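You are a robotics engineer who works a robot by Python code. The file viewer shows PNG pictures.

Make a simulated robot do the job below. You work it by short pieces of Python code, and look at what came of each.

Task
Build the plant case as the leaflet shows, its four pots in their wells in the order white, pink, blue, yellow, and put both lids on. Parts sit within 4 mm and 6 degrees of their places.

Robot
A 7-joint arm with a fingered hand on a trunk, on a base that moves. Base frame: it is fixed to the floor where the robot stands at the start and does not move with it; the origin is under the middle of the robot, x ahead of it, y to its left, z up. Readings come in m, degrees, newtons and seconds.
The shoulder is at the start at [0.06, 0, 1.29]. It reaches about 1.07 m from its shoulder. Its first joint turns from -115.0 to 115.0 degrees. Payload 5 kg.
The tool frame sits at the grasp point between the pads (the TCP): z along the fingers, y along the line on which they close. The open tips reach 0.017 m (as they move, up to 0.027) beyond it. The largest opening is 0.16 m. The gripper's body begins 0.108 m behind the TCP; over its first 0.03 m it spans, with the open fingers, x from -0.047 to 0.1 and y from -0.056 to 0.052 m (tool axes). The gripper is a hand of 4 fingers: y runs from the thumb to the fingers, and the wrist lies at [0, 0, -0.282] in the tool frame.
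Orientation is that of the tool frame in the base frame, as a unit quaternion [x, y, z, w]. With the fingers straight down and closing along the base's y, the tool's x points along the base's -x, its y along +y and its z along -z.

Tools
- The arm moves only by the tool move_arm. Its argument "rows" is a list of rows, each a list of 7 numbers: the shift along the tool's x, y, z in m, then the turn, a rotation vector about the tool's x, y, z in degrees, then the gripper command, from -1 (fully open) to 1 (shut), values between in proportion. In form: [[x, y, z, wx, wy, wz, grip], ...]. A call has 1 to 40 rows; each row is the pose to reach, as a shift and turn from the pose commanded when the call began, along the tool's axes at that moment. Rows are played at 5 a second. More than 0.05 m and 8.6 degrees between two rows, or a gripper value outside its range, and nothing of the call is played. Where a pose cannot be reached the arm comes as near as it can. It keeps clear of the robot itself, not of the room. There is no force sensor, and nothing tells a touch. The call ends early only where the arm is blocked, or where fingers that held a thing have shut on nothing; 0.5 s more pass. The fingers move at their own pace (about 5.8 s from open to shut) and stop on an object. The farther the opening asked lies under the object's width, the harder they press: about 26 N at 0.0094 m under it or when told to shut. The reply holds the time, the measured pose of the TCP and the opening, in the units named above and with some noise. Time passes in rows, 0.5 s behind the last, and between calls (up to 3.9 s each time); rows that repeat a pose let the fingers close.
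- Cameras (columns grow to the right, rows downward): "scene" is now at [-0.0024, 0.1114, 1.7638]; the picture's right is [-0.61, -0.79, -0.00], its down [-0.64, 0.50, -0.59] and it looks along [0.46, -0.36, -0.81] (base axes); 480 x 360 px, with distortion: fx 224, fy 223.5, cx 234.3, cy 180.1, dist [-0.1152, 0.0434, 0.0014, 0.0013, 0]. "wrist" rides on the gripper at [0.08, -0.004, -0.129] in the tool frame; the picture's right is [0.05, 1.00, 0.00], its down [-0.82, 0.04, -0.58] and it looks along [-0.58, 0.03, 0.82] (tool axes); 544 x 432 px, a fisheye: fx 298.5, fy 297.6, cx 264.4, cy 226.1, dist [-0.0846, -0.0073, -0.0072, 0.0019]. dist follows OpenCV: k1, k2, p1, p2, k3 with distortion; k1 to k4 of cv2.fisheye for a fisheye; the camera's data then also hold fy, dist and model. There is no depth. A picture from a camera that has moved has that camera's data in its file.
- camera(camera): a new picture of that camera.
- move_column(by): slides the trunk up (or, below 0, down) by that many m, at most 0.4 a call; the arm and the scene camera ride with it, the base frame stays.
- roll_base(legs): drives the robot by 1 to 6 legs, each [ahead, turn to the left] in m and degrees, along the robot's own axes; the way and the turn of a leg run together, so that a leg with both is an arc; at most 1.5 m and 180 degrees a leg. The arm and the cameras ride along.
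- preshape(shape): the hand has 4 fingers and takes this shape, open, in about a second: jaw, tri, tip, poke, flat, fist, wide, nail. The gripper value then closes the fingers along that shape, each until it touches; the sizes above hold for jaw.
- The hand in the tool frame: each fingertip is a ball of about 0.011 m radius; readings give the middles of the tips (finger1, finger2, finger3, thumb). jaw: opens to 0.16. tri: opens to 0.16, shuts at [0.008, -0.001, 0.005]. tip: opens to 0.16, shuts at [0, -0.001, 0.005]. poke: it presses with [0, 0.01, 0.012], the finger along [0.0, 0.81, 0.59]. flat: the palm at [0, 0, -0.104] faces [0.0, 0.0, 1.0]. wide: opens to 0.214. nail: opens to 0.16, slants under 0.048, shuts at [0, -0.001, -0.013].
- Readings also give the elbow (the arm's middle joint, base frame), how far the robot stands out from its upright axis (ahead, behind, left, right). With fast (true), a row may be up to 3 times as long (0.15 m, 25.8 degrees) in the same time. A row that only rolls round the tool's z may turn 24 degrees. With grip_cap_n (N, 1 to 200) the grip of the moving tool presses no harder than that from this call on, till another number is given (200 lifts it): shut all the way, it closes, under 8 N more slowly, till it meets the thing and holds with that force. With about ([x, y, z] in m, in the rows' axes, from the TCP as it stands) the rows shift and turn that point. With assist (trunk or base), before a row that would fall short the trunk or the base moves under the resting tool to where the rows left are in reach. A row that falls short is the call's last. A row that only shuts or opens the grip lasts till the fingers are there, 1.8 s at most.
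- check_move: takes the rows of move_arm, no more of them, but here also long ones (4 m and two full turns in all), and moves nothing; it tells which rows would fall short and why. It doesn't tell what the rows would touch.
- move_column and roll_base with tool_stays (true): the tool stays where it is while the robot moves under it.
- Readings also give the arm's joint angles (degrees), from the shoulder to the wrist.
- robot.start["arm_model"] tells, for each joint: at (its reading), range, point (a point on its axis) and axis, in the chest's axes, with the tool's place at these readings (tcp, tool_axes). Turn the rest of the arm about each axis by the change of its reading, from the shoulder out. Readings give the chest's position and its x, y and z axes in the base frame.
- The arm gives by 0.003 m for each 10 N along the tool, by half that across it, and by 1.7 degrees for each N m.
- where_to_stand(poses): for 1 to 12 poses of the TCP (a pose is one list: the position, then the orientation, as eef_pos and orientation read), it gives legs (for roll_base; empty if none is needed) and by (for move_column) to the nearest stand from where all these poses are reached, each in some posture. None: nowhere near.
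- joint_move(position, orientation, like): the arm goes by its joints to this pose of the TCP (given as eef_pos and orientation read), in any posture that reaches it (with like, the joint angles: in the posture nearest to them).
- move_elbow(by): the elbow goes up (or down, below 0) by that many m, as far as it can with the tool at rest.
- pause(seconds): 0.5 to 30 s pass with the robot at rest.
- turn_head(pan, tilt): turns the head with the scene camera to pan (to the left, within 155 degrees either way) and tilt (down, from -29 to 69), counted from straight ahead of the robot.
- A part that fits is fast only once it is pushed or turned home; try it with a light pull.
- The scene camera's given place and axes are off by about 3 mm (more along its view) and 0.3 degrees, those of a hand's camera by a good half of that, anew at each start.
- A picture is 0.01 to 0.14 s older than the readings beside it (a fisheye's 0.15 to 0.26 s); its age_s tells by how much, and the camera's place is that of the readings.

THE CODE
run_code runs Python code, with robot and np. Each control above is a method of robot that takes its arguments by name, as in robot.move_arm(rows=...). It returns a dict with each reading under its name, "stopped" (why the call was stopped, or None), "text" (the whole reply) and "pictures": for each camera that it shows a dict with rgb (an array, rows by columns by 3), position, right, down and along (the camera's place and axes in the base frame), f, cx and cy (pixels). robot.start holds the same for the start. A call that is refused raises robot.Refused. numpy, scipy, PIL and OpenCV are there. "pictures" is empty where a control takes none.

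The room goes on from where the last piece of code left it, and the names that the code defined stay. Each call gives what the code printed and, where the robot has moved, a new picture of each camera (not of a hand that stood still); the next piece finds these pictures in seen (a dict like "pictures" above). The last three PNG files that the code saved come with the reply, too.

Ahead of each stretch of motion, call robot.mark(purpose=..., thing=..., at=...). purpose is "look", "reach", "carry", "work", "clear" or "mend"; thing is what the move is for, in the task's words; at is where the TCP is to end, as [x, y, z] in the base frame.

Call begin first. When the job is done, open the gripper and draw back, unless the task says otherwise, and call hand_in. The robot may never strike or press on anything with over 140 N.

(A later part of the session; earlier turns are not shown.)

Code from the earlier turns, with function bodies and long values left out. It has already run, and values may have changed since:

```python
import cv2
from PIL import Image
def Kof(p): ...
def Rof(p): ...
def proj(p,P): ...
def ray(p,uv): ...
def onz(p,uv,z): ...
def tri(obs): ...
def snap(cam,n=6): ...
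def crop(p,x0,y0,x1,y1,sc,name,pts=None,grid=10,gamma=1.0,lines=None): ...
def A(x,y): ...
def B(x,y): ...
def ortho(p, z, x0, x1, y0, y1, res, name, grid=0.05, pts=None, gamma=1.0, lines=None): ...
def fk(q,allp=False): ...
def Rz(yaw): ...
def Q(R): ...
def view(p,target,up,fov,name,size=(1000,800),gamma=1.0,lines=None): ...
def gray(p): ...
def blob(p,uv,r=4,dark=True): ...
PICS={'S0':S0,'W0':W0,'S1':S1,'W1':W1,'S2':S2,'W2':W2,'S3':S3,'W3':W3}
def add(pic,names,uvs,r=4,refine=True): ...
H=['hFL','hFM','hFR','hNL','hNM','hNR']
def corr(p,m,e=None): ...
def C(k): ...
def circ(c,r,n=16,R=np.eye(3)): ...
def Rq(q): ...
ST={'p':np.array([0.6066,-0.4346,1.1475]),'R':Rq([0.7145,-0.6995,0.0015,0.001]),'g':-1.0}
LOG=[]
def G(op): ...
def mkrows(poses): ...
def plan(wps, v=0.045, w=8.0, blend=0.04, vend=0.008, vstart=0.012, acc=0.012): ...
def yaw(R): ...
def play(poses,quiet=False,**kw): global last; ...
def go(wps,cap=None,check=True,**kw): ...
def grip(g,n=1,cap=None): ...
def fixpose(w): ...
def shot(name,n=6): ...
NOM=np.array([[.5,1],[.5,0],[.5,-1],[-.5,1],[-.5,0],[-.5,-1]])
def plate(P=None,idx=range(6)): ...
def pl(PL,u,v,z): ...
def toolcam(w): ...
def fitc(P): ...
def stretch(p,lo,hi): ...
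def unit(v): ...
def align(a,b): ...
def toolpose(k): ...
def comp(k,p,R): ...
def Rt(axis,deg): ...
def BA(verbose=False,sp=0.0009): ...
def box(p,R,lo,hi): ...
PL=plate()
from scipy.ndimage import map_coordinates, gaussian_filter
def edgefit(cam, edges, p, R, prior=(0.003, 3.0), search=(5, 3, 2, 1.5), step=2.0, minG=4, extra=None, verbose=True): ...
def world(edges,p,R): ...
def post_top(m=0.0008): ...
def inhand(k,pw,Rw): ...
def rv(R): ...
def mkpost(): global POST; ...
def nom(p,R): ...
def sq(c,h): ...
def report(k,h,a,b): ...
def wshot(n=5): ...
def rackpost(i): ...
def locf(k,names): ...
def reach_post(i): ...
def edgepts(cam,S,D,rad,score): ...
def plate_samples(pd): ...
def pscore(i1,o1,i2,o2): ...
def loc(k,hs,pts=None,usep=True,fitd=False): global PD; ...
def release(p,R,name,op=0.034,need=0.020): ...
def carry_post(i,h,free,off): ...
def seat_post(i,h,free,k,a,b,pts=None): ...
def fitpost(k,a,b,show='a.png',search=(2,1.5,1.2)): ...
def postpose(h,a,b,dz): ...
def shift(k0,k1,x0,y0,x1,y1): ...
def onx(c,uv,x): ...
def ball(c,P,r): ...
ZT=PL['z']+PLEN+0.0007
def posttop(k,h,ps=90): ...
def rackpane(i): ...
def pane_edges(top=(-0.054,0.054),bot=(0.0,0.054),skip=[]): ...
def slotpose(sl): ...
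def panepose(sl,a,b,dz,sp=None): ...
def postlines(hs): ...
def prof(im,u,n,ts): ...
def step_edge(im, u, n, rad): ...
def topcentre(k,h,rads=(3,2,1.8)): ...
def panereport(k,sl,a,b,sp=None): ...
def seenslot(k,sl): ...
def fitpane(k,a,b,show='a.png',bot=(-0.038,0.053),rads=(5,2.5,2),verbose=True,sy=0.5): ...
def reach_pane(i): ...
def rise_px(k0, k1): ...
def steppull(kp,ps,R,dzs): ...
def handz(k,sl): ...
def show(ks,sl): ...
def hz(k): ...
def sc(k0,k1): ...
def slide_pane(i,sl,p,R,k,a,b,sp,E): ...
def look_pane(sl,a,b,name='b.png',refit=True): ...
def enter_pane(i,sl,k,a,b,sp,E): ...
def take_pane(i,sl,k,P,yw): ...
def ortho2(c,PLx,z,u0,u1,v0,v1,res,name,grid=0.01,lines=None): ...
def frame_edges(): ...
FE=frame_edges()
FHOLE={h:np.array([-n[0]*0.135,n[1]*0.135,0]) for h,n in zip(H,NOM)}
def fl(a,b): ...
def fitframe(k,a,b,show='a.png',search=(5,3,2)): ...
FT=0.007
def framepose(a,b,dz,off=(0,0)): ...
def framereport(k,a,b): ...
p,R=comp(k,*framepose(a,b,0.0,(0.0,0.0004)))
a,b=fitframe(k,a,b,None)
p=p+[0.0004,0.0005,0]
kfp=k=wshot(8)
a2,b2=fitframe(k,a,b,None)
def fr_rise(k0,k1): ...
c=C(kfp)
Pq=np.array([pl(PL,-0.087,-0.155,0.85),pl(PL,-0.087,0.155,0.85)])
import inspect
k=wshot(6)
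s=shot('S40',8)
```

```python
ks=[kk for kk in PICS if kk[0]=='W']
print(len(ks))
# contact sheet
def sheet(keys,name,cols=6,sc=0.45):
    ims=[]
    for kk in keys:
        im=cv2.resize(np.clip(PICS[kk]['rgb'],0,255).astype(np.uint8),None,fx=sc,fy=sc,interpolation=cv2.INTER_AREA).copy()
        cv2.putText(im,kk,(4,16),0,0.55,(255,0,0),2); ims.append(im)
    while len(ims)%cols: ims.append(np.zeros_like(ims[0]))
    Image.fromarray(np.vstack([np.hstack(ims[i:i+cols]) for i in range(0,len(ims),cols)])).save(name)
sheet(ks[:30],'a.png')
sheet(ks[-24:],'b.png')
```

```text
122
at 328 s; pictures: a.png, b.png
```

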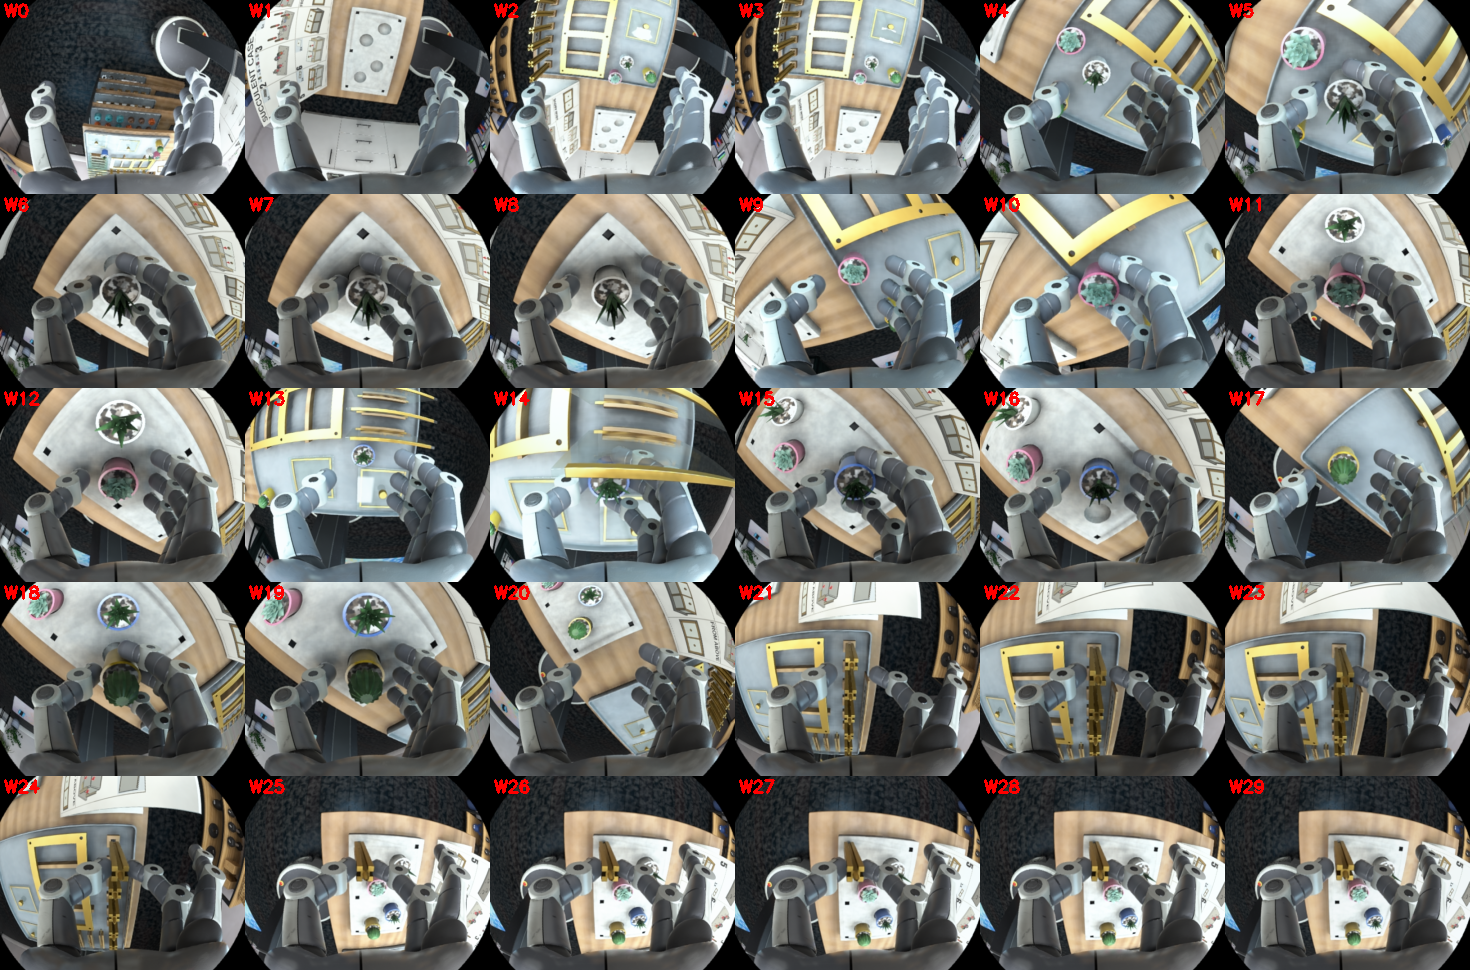

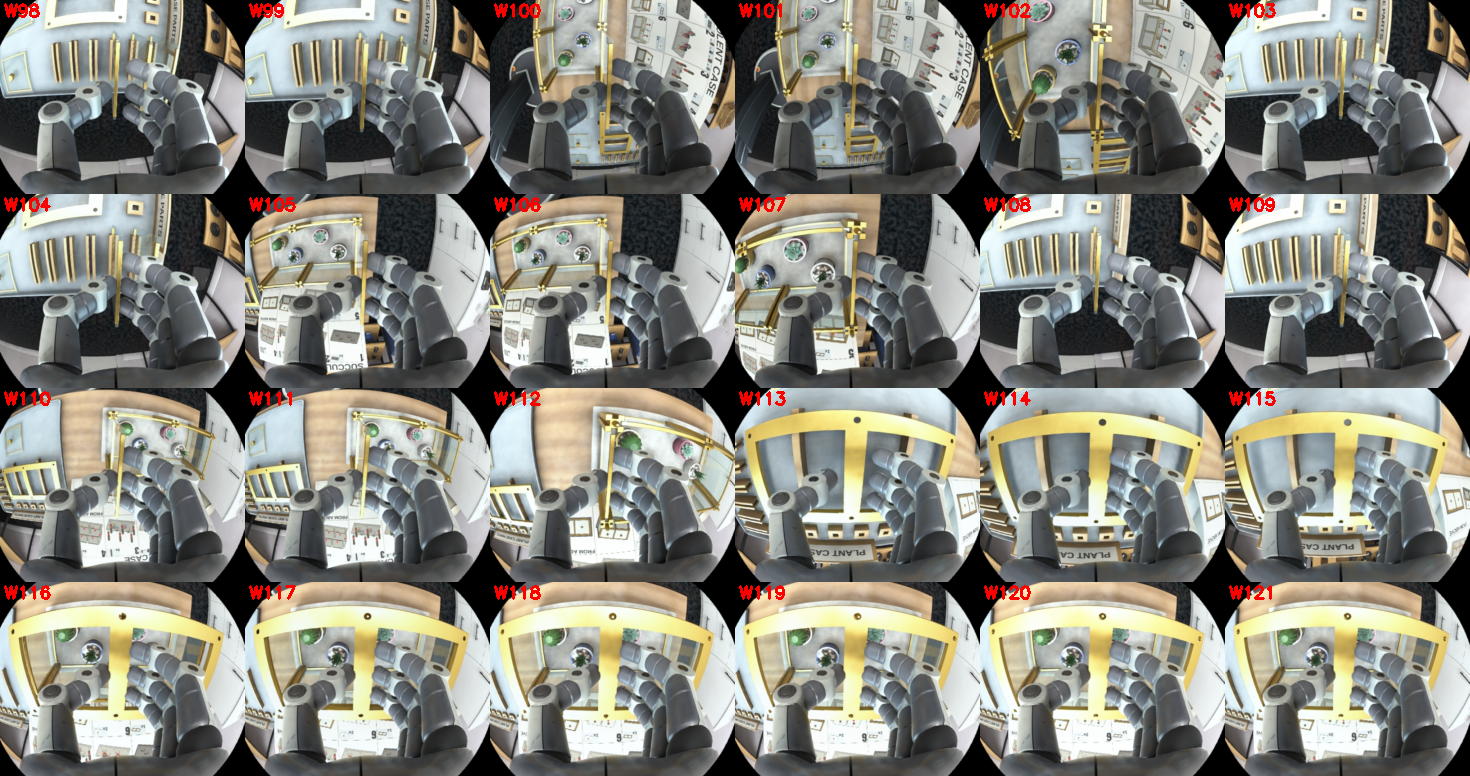

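```python
def leaf(k,name=None,res=0.0004):
    c=C(k)
    O=np.array([0.73,0.14,0.82]); ex=np.array([0.705,-0.31,0.82])-O; ex/=np.linalg.norm(ex)
    ey=np.array([0.15,-0.008,0.268]); ey-=ex*(ex@ey); ey/=np.linalg.norm(ey)
    xs=np.arange(-0.01,0.46,res); ys=np.arange(0.32,-0.01,-res)
    Y,X=np.meshgrid(ys,xs,indexing='ij'); P=O+X[...,None]*ex+Y[...,None]*ey
    uv=proj(c,P.reshape(-1,3)).reshape(X.shape+(2,)).astype(np.float32)
    out=np.clip(cv2.remap(c['rgb'].astype(np.float32),uv[...,0],uv[...,1],cv2.INTER_CUBIC),0,255).astype(np.uint8)
    if name: Image.fromarray(out).save(name)
    return out
leaf('W102','a.png'); leaf('W1','b.png')
sheet(ks[30:98:2],'c.png')
```

```text
at 328 s; pictures: a.png, b.png, c.png
```

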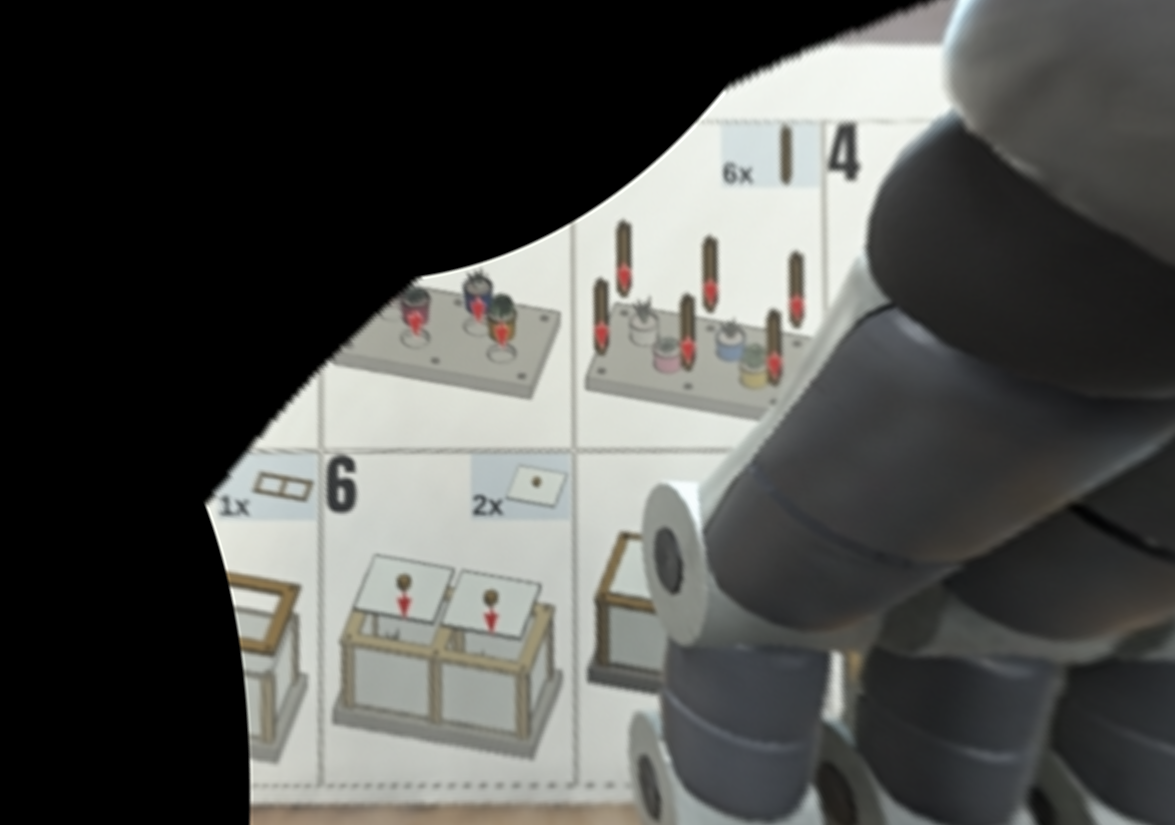

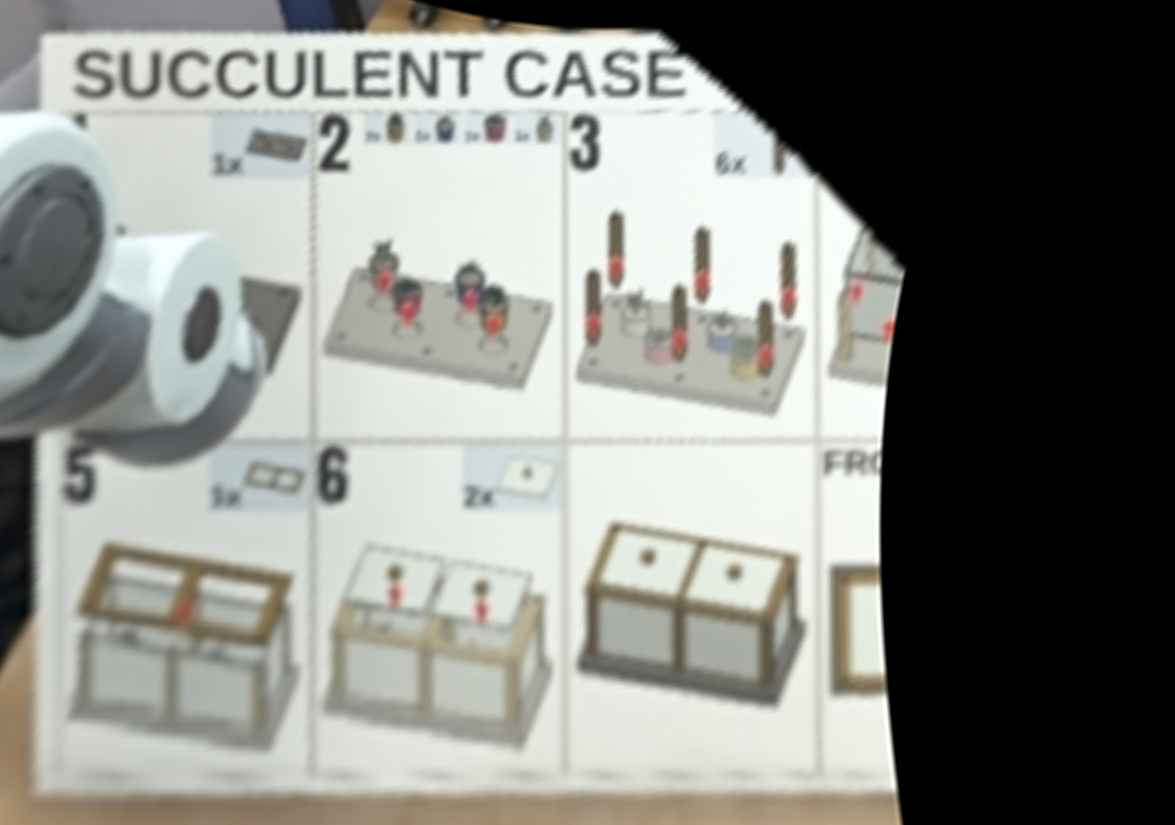

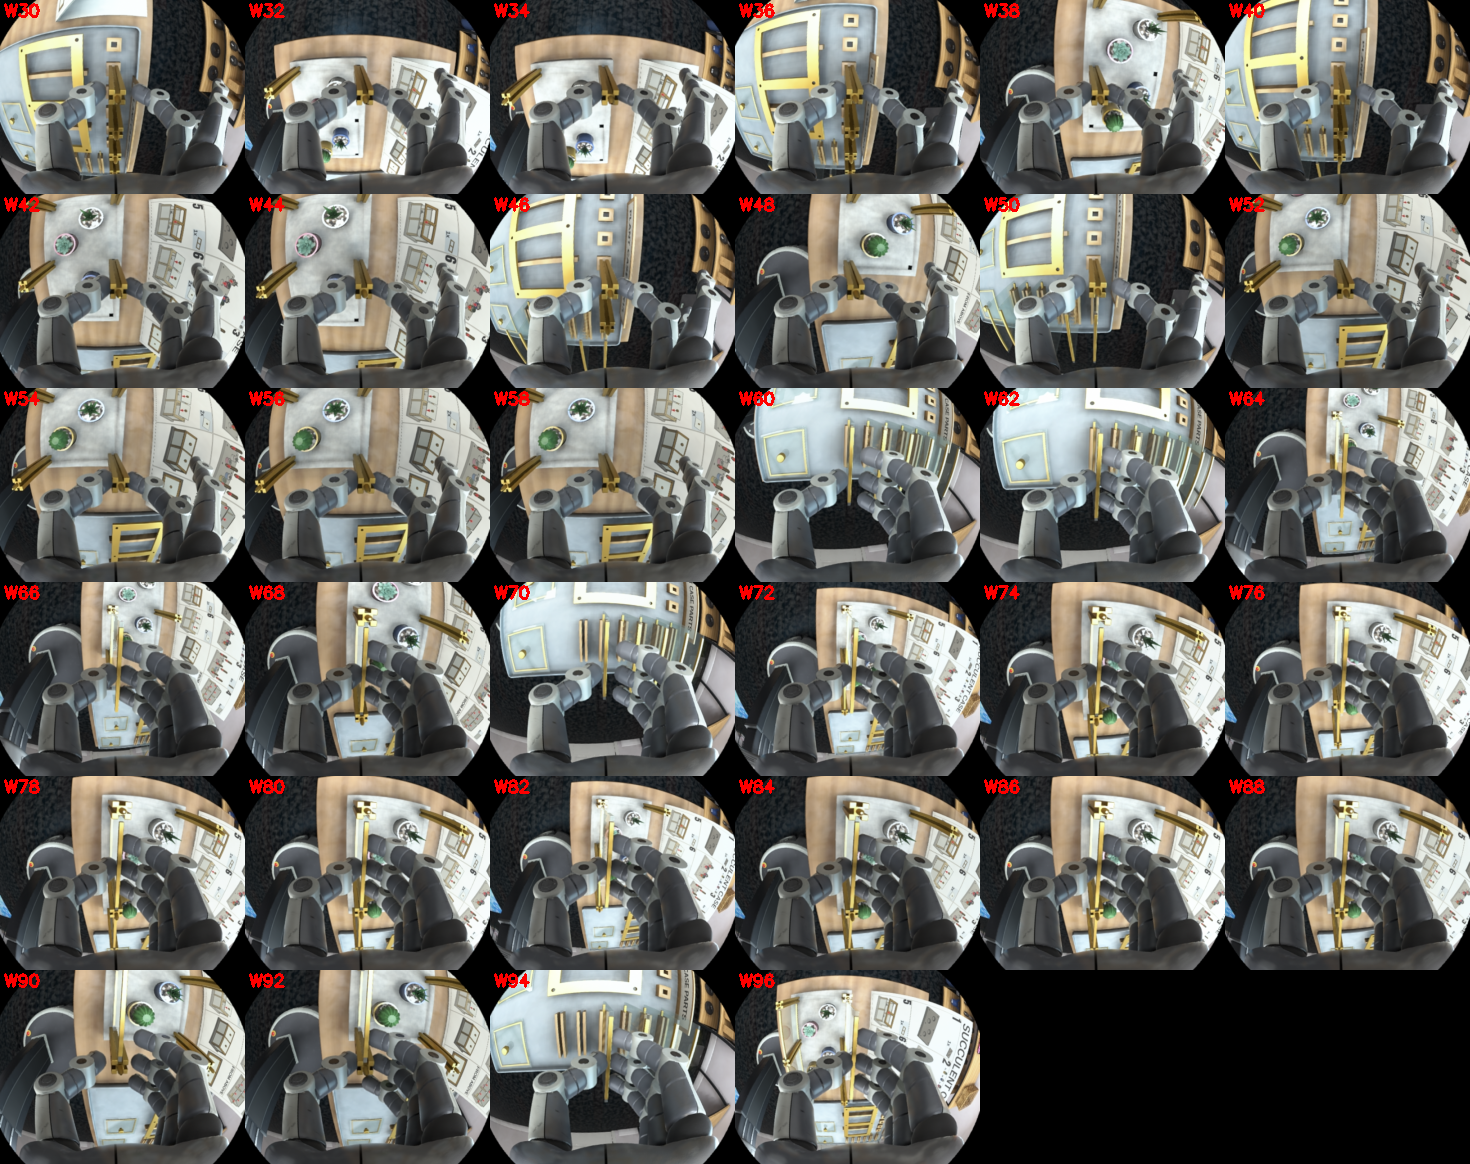

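```python
print(FT, FHOLE, len(FE)); print(FE[:3])
tc=toolcam(PICS['W118'])
o1=crop(tc,30,110,100,200,9,None)
o2=crop(tc,430,120,500,210,9,None)
Image.fromarray(np.hstack([o1,o2])).save('a.png')
crop(tc,160,260,320,315,9,'b.png')
```

```text
0.007 {'hFL': array([-0.0675,  0.135 ,  0.    ]), 'hFM': array([-0.0675,  0.    ,  0.    ]), 'hFR': array([-0.0675, -0.135 ,  0.    ]), 'hNL': array([0.0675, 0.135 , 0.    ]), 'hNM': array([0.0675, 0.    , 0.    ]), 'hNR': array([ 0.0675, -0.135 ,  0.    ])} 12
[([0.0785, -0.146, 0], [0.0785, 0.146, 0]), ([-0.0785, 0.146, 0], [0.0785, 0.146, 0]), ([-0.05625, 0.01125, 0], [0.05625, 0.01125, 0])]
at 328 s; pictures: a.png, b.png
```

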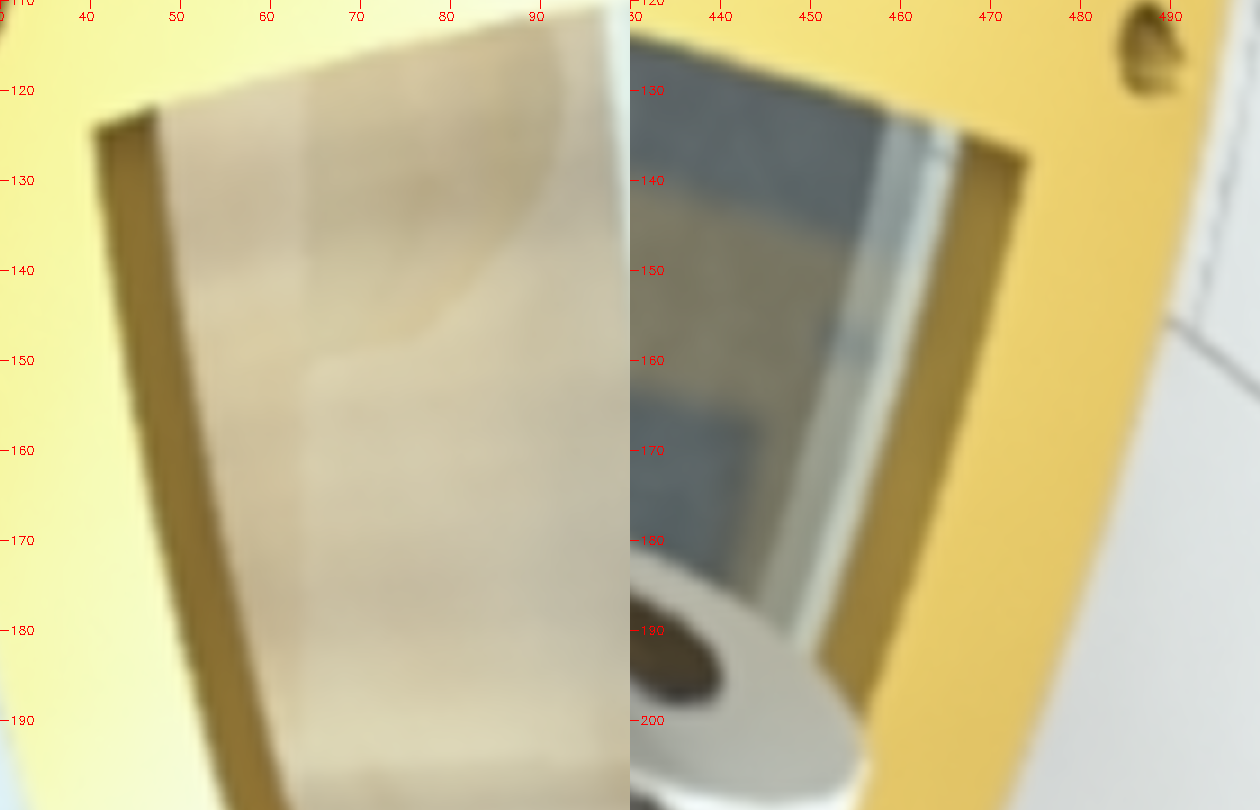

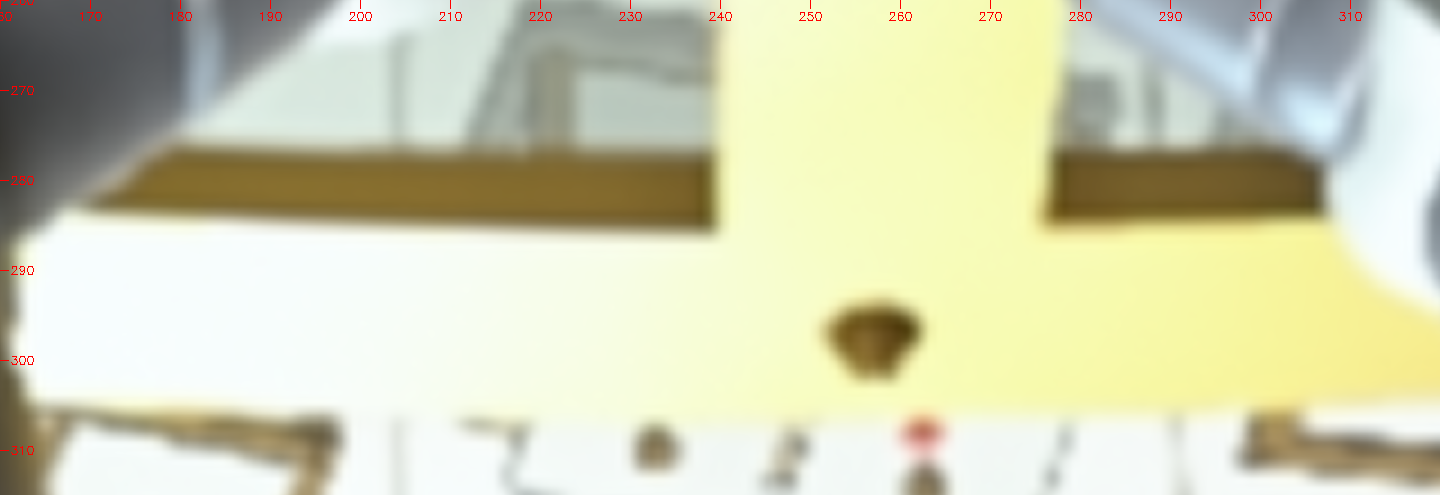

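```python
def wallh(k,a,b):
    tc=toolcam(PICS[k]); im=tc['rgb'].astype(np.float32)[...,2]; out=[]
    for nm,P in [('far',[(-0.05625,y) for y in np.linspace(-0.04,-0.016,12)]),('far2',[(-0.05625,y) for y in np.linspace(0.014,0.022,8)]),('L',[(x,-0.12375) for x in np.linspace(0.0,0.045,16)]),('R',[(x,0.12375) for x in np.linspace(0.02,0.045,12)])]:
        zs=np.arange(-0.003,0.012,0.0001); pr=0
        for x,y in P:
            uv=proj(tc,a+np.c_[np.full(len(zs),x),np.full(len(zs),y),zs]@b.T); pr=pr+map_coordinates(im,[uv[:,1],uv[:,0]],order=3)
        pr/=len(P); g=np.gradient(pr); i0=g[:60].argmin(); i1=70+g[70:].argmax()
        out.append((nm,round(zs[i0]*1e3,1),round(zs[i1]*1e3,1)))
    return out
for kk in ['W115','W116','W117','W118','W119','W120','W121']:
    a_,b_=fitframe(kk,a,b,show=None); print(kk,PICS[kk]['cmd'][0],wallh(kk,a_,b_))
    if kk>='W116':
        pt,Rt_=toolpose(kk); print('   top z',np.round([(pt+Rt_@(a_+b_@FHOLE[h]))[2] for h in H],4))
```

```text
fit: used 518 of 644 median px 0.28
frame in hand [-0.0003  0.0004 -0.0006] [4.4  0.03 0.37]
W115 [ 0.6795 -0.4696  0.8794] [('far', np.float64(-0.2), np.float64(7.4)), ('far2', np.float64(-0.3), np.float64(7.1)), ('L', np.float64(-0.5), np.float64(7.1)), ('R', np.float64(-0.7), np.float64(6.8))]
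fit: used 537 of 644 median px 0.3
frame in hand [-0.0002  0.0002 -0.0005] [3.61 0.05 0.33]
W116 [ 0.5685 -0.011   1.0033] [('far', np.float64(-0.0), np.float64(7.4)), ('far2', np.float64(-0.3), np.float64(7.0)), ('L', np.float64(-0.5), np.float64(6.9)), ('R', np.float64(-0.6), np.float64(7.1))]
   top z [1.0067 1.0047 1.0026 1.0064 1.0044 1.0023]
fit: used 533 of 644 median px 0.3
frame in hand [-0.0002  0.0002 -0.0005] [3.6  0.04 0.33]
W117 [ 0.567  -0.0113  0.9926] [('far', np.float64(-0.0), np.float64(11.9)), ('far2', np.float64(-0.2), np.float64(11.9)), ('L', np.float64(-0.5), np.float64(11.5)), ('R', np.float64(-0.6), np.float64(11.9))]
   top z [0.9939 0.9938 0.9937 0.9938 0.9937 0.9936]
fit: used 533 of 644 median px 0.28
frame in hand [-0.0002  0.0002 -0.0011] [3.71 0.08 0.32]
W118 [ 0.5674 -0.0108  0.9771] [('far', np.float64(-0.2), np.float64(7.4)), ('far2', np.float64(0.1), np.float64(7.4)), ('L', np.float64(-0.4), np.float64(7.2)), ('R', np.float64(-0.6), np.float64(7.1))]
   top z [0.9847 0.9846 0.9844 0.9844 0.9843 0.9841]
fit: used 535 of 644 median px 0.29
frame in hand [-0.0003  0.0002 -0.0007] [3.58 0.02 0.24]
W119 [ 0.5674 -0.0108  0.9842] [('far', np.float64(-0.1), np.float64(7.6)), ('far2', np.float64(-0.1), np.float64(7.1)), ('L', np.float64(-0.4), np.float64(7.2)), ('R', np.float64(-0.6), np.float64(7.1))]
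   top z [0.9846 0.9847 0.9849 0.9844 0.9845 0.9846]
fit: used 538 of 644 median px 0.29
frame in hand [-0.0003  0.     -0.0006] [3.16 0.17 0.24]
W120 [ 0.5674 -0.0108  0.9858] [('far', np.float64(0.1), np.float64(7.3)), ('far2', np.float64(-0.2), np.float64(7.1)), ('L', np.float64(-0.4), np.float64(7.2)), ('R', np.float64(-0.6), np.float64(7.1))]
   top z [0.9873 0.9862 0.985  0.9875 0.9863 0.9852]
fit: used 539 of 644 median px 0.29
frame in hand [-0.0003  0.     -0.0006] [3.15 0.16 0.25]
W121 [ 0.5674 -0.0108  0.9858] [('far', np.float64(0.1), np.float64(7.3)), ('far2', np.float64(-0.2), np.float64(7.1)), ('L', np.float64(-0.4), np.float64(7.2)), ('R', np.float64(-0.6), np.float64(7.1))]
   top z [0.9884 0.9875 0.9866 0.9885 0.9876 0.9867]
at 328 s; pictures: none, as the robot has not moved
```

```python
rows=[]
for kk in ['W118','W119','W121']:
    tc=toolcam(PICS[kk]); a_,b_=edgefit(tc,FE,a,b,prior=(0.004,4),search=(3,2),step=4,verbose=False)
    r=[]
    for h in H:
        u,v=proj(tc,[a_+b_@FHOLE[h]])[0]
        o=crop(tc,u-12,v-12,u+12,v+12,10,None,grid=0)[:238,:238].copy(); cv2.putText(o,kk+h,(4,16),0,0.5,(255,0,0),1); r.append(o)
    rows.append(np.hstack(r))
Image.fromarray(np.vstack(rows)).save('a.png')
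print(fr_rise('W118','W119'),fr_rise('W119','W121'))
for l in LOG[-8:]: print(l[0],l[2]['eef_pos'],l[2]['finger_gap'],l[2]['fingertips'])
```

```text
[[ 1.42 -0.63]
 [ 0.89  0.1 ]
 [ 1.42 -0.53]
 [ 0.89  0.33]] [[ 0.1  -0.37]
 [-1.56 -0.81]
 [-0.26 -1.34]
 [-1.64 -0.28]]
[ 0.6808 -0.4702  0.8631] [0.6822, -0.4696, 0.8619] 0.0341 [[0.0297, 0.0291, 0.0058], [0.0001, 0.0278, 0.0067], [-0.0307, 0.029, 0.0073], [0.0006, -0.0315, 0.0047]]
[ 0.6795 -0.4696  0.8594] [0.6812, -0.4699, 0.8586] 0.0163 [[0.0302, 0.0187, 0.0056], [-0.0002, 0.0191, 0.0059], [-0.0299, 0.0188, 0.007], [0.0004, -0.0207, 0.0034]]
[ 0.6795 -0.4696  0.8794] [0.6811, -0.4688, 0.8784] 0.0163 [[0.0302, 0.0187, 0.0056], [-0.0002, 0.0191, 0.0059], [-0.0299, 0.0188, 0.007], [0.0004, -0.0207, 0.0034]]
[ 0.5685 -0.011   1.0033] [0.5691, -0.0101, 1.0026] 0.016 [[0.0302, 0.0187, 0.0056], [-0.0002, 0.0191, 0.0059], [-0.03, 0.017, 0.0059], [0.0004, -0.0207, 0.0034]]
[ 0.567  -0.0113  0.9926] [0.5679, -0.011, 0.9912] 0.016 [[0.0302, 0.0187, 0.0056], [-0.0002, 0.0191, 0.0059], [-0.03, 0.017, 0.0059], [0.0004, -0.0207, 0.0034]]
[ 0.5674 -0.0108  0.9771] [0.5678, -0.0103, 0.9827] 0.0162 [[0.0302, 0.0187, 0.0056], [-0.0002, 0.0191, 0.0059], [-0.03, 0.017, 0.0059], [0.0004, -0.0207, 0.0034]]
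[ 0.5674 -0.0108  0.9842] [0.5695, -0.0106, 0.9832] 0.0162 [[0.0302, 0.0187, 0.0056], [-0.0005, 0.0185, 0.0063], [-0.03, 0.017, 0.0059], [0.0004, -0.0207, 0.0034]]
[ 0.5674 -0.0108  0.9858] [0.569, -0.0115, 0.9869] 0.0162 [[0.0302, 0.0187, 0.0056], [-0.0005, 0.0185, 0.0063], [-0.03, 0.017, 0.0059], [0.0004, -0.0207, 0.0034]]
at 328 s; pictures: a.png
```

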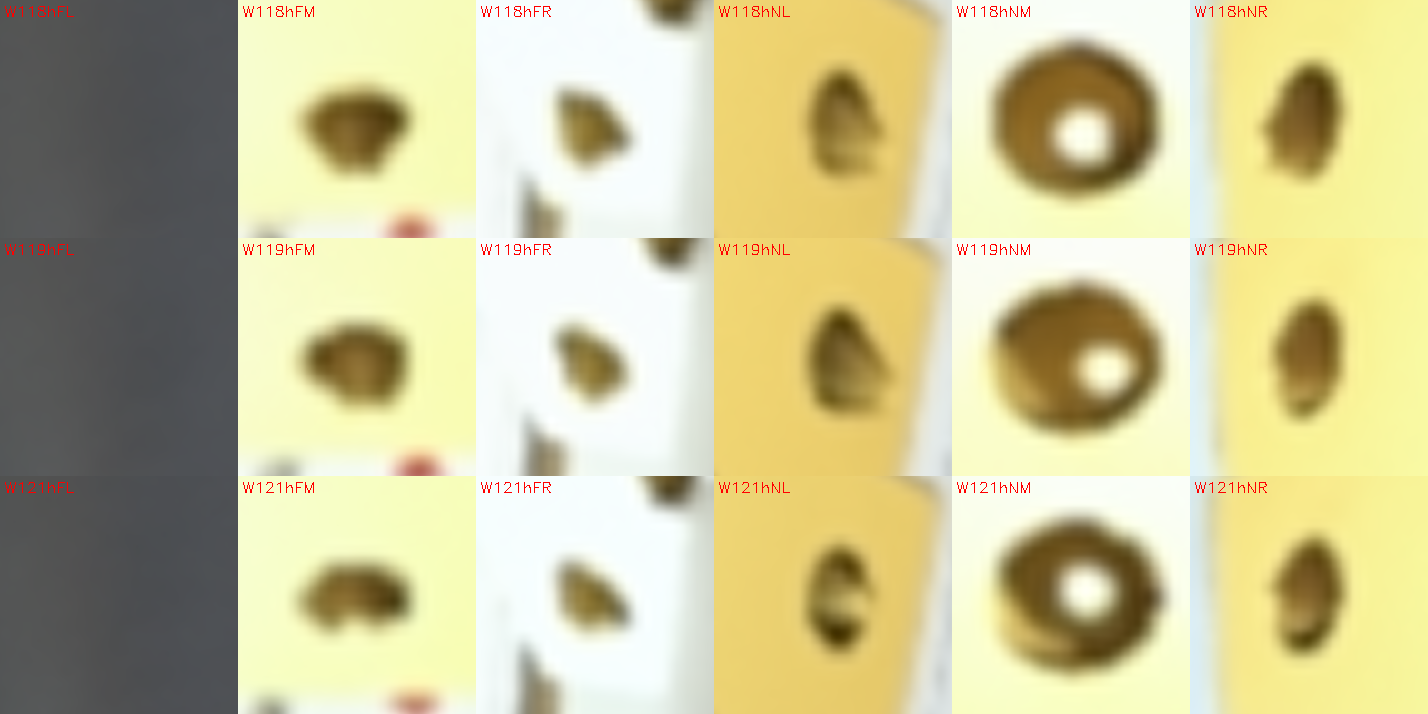

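```python
R=ST['R'].copy(); p0=np.array([0.5674,-0.0108,0.9838])
robot.mark(purpose='work',thing='top frame',at=list(p0))
zs=[0.005,0.010,0.0145,0.0155,0.012,0.008,0.004,0.0,-0.004,-0.0075,-0.0098,-0.0098]
r=play([(p0+[0,0,z],R,1) for z in zs]); print(r['fingertips'])
kfp2=wshot(2); a2,b2=fitframe(kfp2,a,b); framereport(kfp2,a2,b2); print(fr_rise('W118',kfp2))
```

```text
t 330.2 pos [0.5688, -0.0109, 0.9822] err mm [ 1.4 -0.1  8.2] deg [ 0.24 -0.28  0.  ] gap 0.0165 q [-1.4, 59.5, 53.5, 96.2, -73.1, 60.8, -23.8]
[[0.0302, 0.0187, 0.0056], [-0.0005, 0.0185, 0.0063], [-0.03, 0.017, 0.0059], [0.0004, -0.0207, 0.0034]]
fit: used 533 of 644 median px 0.29
frame in hand [-0.0002  0.     -0.0017] [3.73 0.17 0.31]
holes - posts mm
 [[-1.  -0.5  0.5]
 [-0.9 -0.5  0.6]
 [-0.8 -0.5  0.6]
 [-1.  -0.6  0.5]
 [-0.9 -0.6  0.5]
 [-0.8 -0.6  0.5]]
[[ 0.29 -0.15]
 [ 0.86  0.03]
 [ 0.53  0.2 ]
 [ 0.69  0.92]]
at 330 s; pictures: scene, wrist, a.png
```

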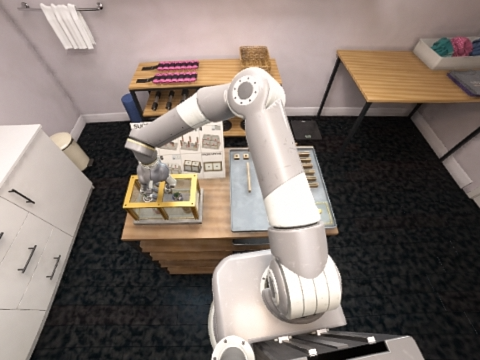

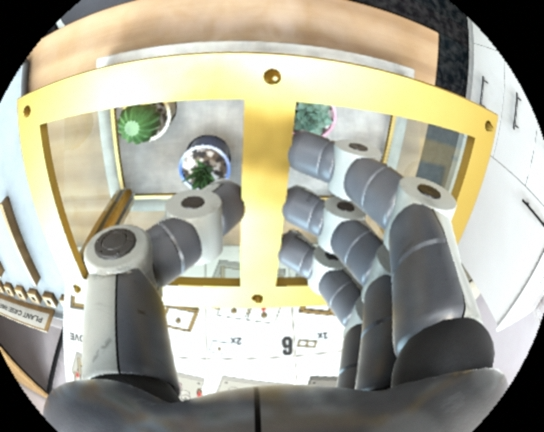

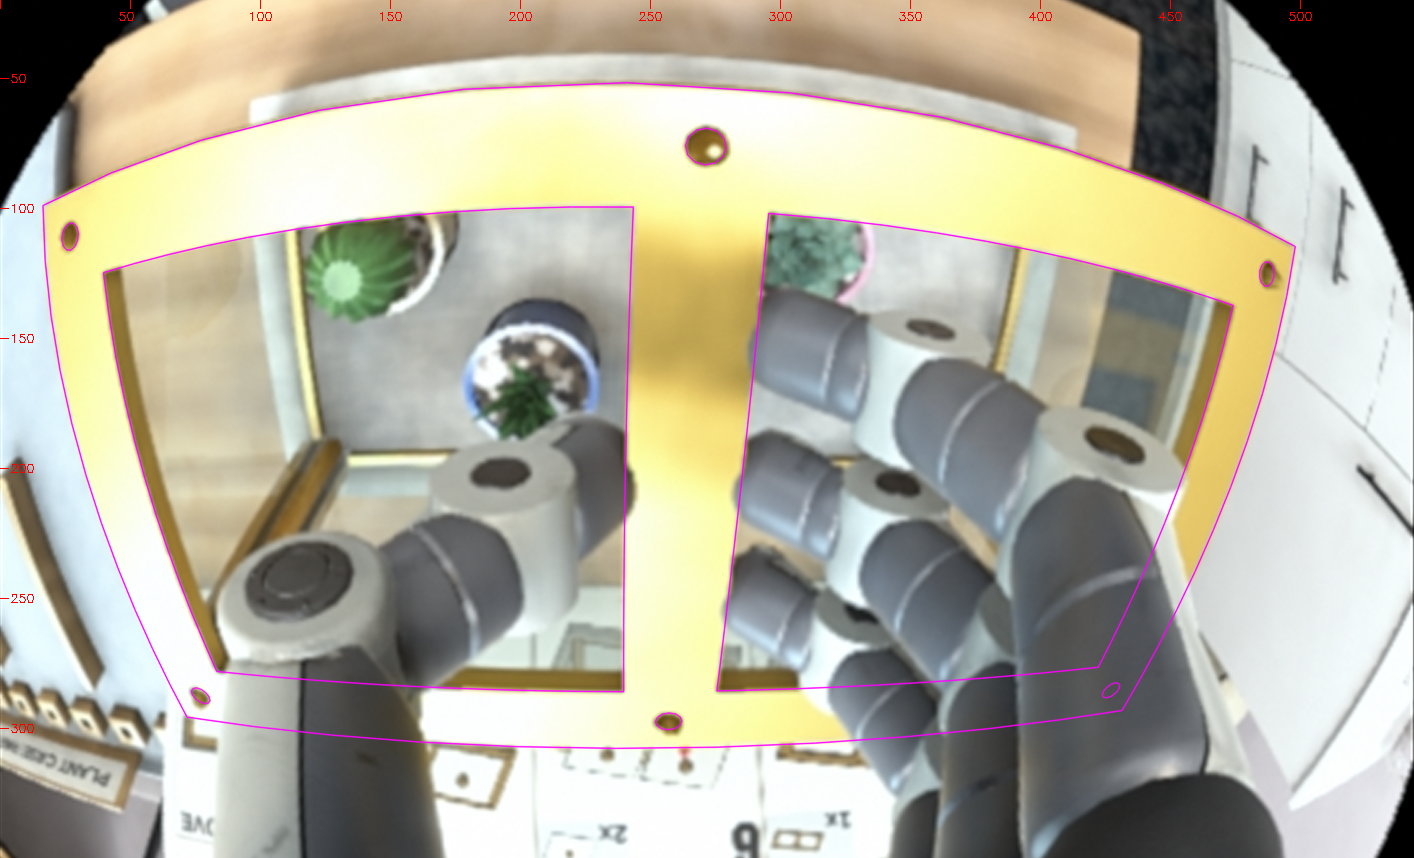

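```python
robot.mark(purpose='work',thing='top frame',at=list(p0+[0,0,0.0018]))
r=play([(p0+[0,0,z],R,1) for z in [-0.005,-0.001,0.0018]]); print(r['fingertips'])
kfq=wshot(4); a3,b3=fitframe(kfq,a,b,show=None); framereport(kfq,a3,b3); print(fr_rise(kfp2,kfq))
def pinsheet(keys,name='a.png'):
    rows=[]
    for kk in keys:
        tc=toolcam(PICS[kk]); a_,b_=edgefit(tc,FE,a,b,prior=(0.004,4),search=(4,3,2),step=4,verbose=False)
        r=[]
        for h in H[1:]:
            u,v=proj(tc,[a_+b_@FHOLE[h]])[0]
            o=crop(tc,u-12,v-12,u+12,v+12,10,None,grid=0)[:238,:238].copy(); cv2.putText(o,kk+h,(4,16),0,0.5,(255,0,0),1); r.append(o)
        rows.append(np.hstack(r))
    Image.fromarray(np.vstack(rows)).save(name)
pinsheet(['W118',kfp2,kfq])
```

```text
t 331.4 pos [0.5695, -0.0107, 0.986] err mm [2.1 0.1 0.4] deg [ 0.25 -0.17  0.01] gap 0.0164 q [-1.2, 59.0, 53.7, 96.3, -72.5, 61.2, -24.4]
[[0.0302, 0.0187, 0.0056], [-0.0005, 0.0185, 0.0063], [-0.03, 0.017, 0.0059], [0.0004, -0.0207, 0.0034]]
fit: used 536 of 644 median px 0.29
frame in hand [-0.0003 -0.0001 -0.0007] [2.95 0.19 0.26]
holes - posts mm
 [[-0.4 -0.2  4.7]
 [-0.1 -0.2  3.2]
 [ 0.1 -0.2  1.7]
 [-0.4 -0.4  4.9]
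 [-0.2 -0.5  3.4]
 [ 0.1 -0.5  1.9]]
[[ 1.64 -0.74]
 [-1.73 -0.65]
 [ 0.95 -1.81]
 [-1.35 -1.67]]
at 331 s; pictures: scene, wrist, a.png
```

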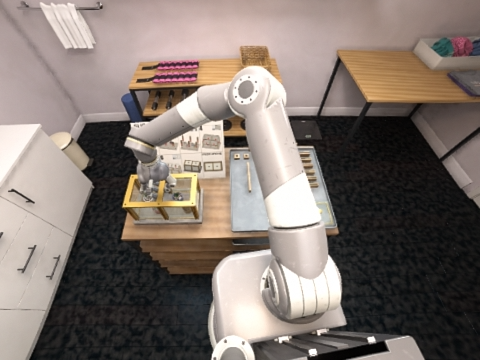

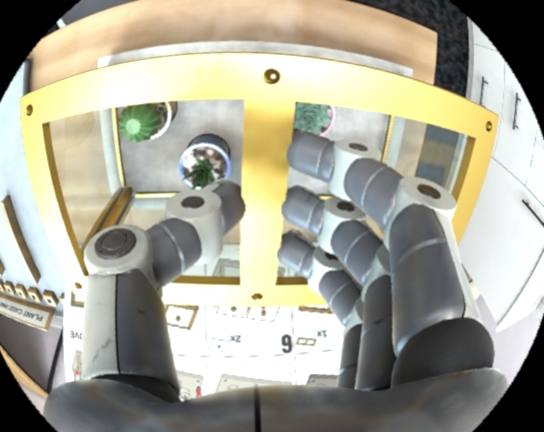

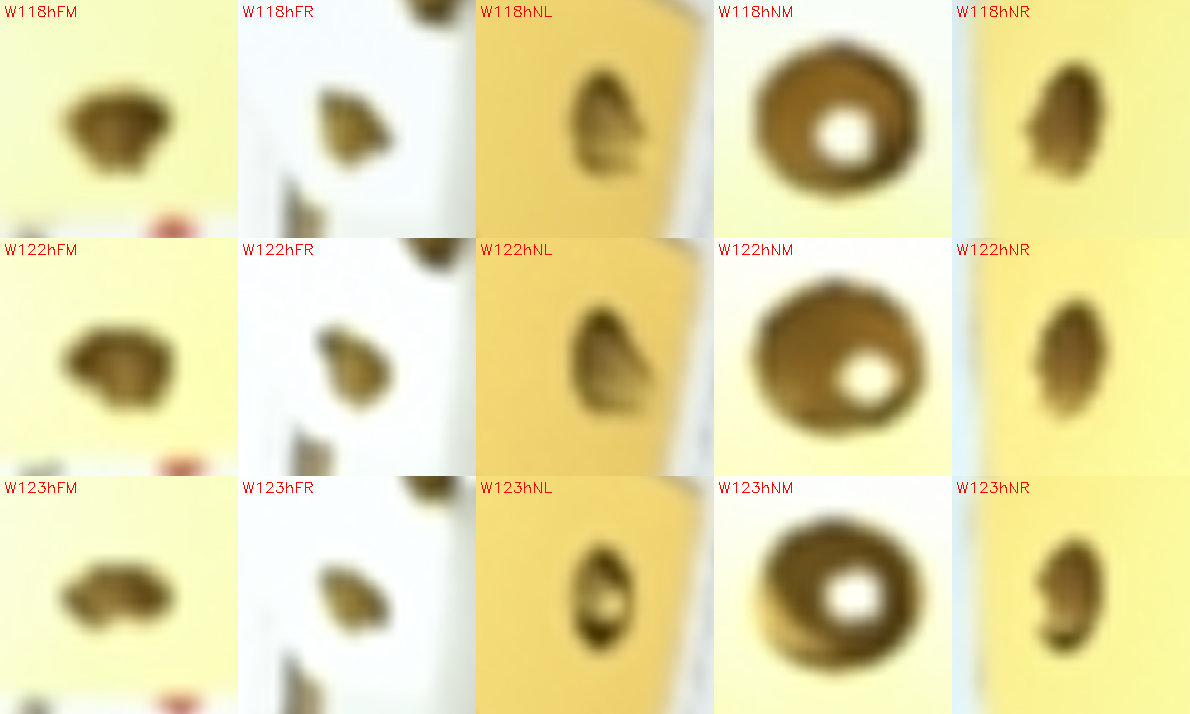

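```python
for i in range(25,60):
    kk='W%d'%i; w=PICS[kk]; print(kk,np.round(w['cmd'][0],4),np.round(w['meas'][0],4),np.round(toolpose(kk)[0],4))
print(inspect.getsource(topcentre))
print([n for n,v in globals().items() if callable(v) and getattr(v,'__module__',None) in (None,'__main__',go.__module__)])
```

```text
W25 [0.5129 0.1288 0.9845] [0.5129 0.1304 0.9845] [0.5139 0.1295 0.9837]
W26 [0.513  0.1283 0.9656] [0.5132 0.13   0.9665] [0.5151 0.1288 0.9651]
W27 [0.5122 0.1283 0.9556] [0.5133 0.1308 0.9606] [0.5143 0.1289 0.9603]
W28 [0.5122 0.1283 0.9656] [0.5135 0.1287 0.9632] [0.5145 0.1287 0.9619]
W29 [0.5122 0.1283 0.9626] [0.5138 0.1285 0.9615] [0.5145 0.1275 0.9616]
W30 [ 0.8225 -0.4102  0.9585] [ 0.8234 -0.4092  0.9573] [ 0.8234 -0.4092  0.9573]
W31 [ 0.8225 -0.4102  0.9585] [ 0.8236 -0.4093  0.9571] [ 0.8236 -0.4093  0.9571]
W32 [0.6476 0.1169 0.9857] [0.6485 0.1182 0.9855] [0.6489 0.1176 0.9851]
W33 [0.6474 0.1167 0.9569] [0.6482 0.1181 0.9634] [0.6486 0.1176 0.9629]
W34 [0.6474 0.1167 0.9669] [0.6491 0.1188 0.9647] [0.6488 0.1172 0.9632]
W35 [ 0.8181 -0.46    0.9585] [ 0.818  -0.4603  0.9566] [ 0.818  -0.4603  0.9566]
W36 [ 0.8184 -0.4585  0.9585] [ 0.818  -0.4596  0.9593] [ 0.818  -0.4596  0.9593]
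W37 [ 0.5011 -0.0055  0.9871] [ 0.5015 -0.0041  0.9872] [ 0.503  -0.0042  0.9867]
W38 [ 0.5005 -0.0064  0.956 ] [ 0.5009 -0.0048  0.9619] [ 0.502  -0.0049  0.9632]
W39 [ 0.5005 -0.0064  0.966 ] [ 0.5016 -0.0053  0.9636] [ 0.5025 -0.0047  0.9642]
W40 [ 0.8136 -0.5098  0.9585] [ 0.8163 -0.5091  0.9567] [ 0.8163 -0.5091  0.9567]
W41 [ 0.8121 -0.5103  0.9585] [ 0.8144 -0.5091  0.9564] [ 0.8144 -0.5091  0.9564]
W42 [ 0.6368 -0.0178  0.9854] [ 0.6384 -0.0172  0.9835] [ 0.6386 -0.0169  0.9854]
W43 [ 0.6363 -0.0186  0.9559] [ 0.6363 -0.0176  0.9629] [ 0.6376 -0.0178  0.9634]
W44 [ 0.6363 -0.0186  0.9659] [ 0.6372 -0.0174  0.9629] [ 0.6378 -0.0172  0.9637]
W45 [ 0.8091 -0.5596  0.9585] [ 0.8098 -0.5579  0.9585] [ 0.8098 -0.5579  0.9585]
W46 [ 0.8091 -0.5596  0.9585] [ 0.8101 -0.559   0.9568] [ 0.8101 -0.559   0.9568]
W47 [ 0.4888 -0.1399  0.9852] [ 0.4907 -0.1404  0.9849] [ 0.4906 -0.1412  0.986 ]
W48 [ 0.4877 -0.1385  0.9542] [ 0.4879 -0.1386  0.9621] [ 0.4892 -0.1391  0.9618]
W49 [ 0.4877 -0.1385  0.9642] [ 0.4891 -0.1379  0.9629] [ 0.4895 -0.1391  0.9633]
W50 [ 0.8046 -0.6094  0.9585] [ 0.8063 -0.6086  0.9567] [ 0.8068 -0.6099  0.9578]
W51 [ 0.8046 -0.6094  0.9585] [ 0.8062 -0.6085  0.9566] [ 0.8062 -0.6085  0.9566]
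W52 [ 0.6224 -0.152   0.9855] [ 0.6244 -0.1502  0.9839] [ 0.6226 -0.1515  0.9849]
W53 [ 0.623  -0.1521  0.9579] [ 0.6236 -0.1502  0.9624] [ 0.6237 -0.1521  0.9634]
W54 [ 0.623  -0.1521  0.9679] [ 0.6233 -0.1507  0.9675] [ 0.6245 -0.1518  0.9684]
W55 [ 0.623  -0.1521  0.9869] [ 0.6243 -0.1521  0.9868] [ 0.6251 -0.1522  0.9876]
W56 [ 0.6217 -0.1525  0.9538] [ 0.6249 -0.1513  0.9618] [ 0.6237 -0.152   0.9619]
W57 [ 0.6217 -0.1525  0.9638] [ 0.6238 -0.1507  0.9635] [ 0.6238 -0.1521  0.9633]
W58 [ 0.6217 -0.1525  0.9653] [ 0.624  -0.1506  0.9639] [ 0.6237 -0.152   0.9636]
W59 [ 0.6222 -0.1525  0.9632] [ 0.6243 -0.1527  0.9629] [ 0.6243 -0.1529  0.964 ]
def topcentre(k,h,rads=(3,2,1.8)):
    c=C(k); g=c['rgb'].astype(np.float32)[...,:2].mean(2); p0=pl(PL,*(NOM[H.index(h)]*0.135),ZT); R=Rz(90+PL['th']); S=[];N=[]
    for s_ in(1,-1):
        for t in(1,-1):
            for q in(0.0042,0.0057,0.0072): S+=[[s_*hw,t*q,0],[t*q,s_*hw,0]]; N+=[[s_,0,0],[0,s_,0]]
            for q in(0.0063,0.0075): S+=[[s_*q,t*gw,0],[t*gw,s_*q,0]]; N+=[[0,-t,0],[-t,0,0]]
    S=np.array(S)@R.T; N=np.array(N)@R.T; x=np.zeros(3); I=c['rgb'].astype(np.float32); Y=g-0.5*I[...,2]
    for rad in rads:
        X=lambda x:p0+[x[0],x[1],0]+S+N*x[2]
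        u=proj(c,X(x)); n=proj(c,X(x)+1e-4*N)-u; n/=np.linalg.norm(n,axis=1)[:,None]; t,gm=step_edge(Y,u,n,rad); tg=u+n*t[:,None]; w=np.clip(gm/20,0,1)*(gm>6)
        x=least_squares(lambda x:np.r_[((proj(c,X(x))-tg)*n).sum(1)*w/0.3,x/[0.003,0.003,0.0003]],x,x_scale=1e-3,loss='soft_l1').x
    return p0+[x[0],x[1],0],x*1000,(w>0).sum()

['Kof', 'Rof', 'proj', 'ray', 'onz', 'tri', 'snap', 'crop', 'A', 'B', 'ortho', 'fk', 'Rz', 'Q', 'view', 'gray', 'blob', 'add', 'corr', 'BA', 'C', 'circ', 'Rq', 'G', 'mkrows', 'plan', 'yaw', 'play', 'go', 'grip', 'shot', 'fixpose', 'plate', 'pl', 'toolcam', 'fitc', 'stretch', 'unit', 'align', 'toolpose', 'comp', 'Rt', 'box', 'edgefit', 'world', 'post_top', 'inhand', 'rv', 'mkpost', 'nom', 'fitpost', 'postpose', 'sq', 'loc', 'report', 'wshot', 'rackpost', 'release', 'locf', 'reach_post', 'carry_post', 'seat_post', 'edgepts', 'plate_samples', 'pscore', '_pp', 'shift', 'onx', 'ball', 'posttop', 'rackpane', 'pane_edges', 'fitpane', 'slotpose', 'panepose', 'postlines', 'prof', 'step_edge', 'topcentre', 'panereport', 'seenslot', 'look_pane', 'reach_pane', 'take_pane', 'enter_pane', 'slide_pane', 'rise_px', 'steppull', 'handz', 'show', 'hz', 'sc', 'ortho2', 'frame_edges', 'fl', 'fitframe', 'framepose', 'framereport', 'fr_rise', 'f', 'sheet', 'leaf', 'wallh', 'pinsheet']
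at 331 s; pictures: none, as the robot has not moved
```

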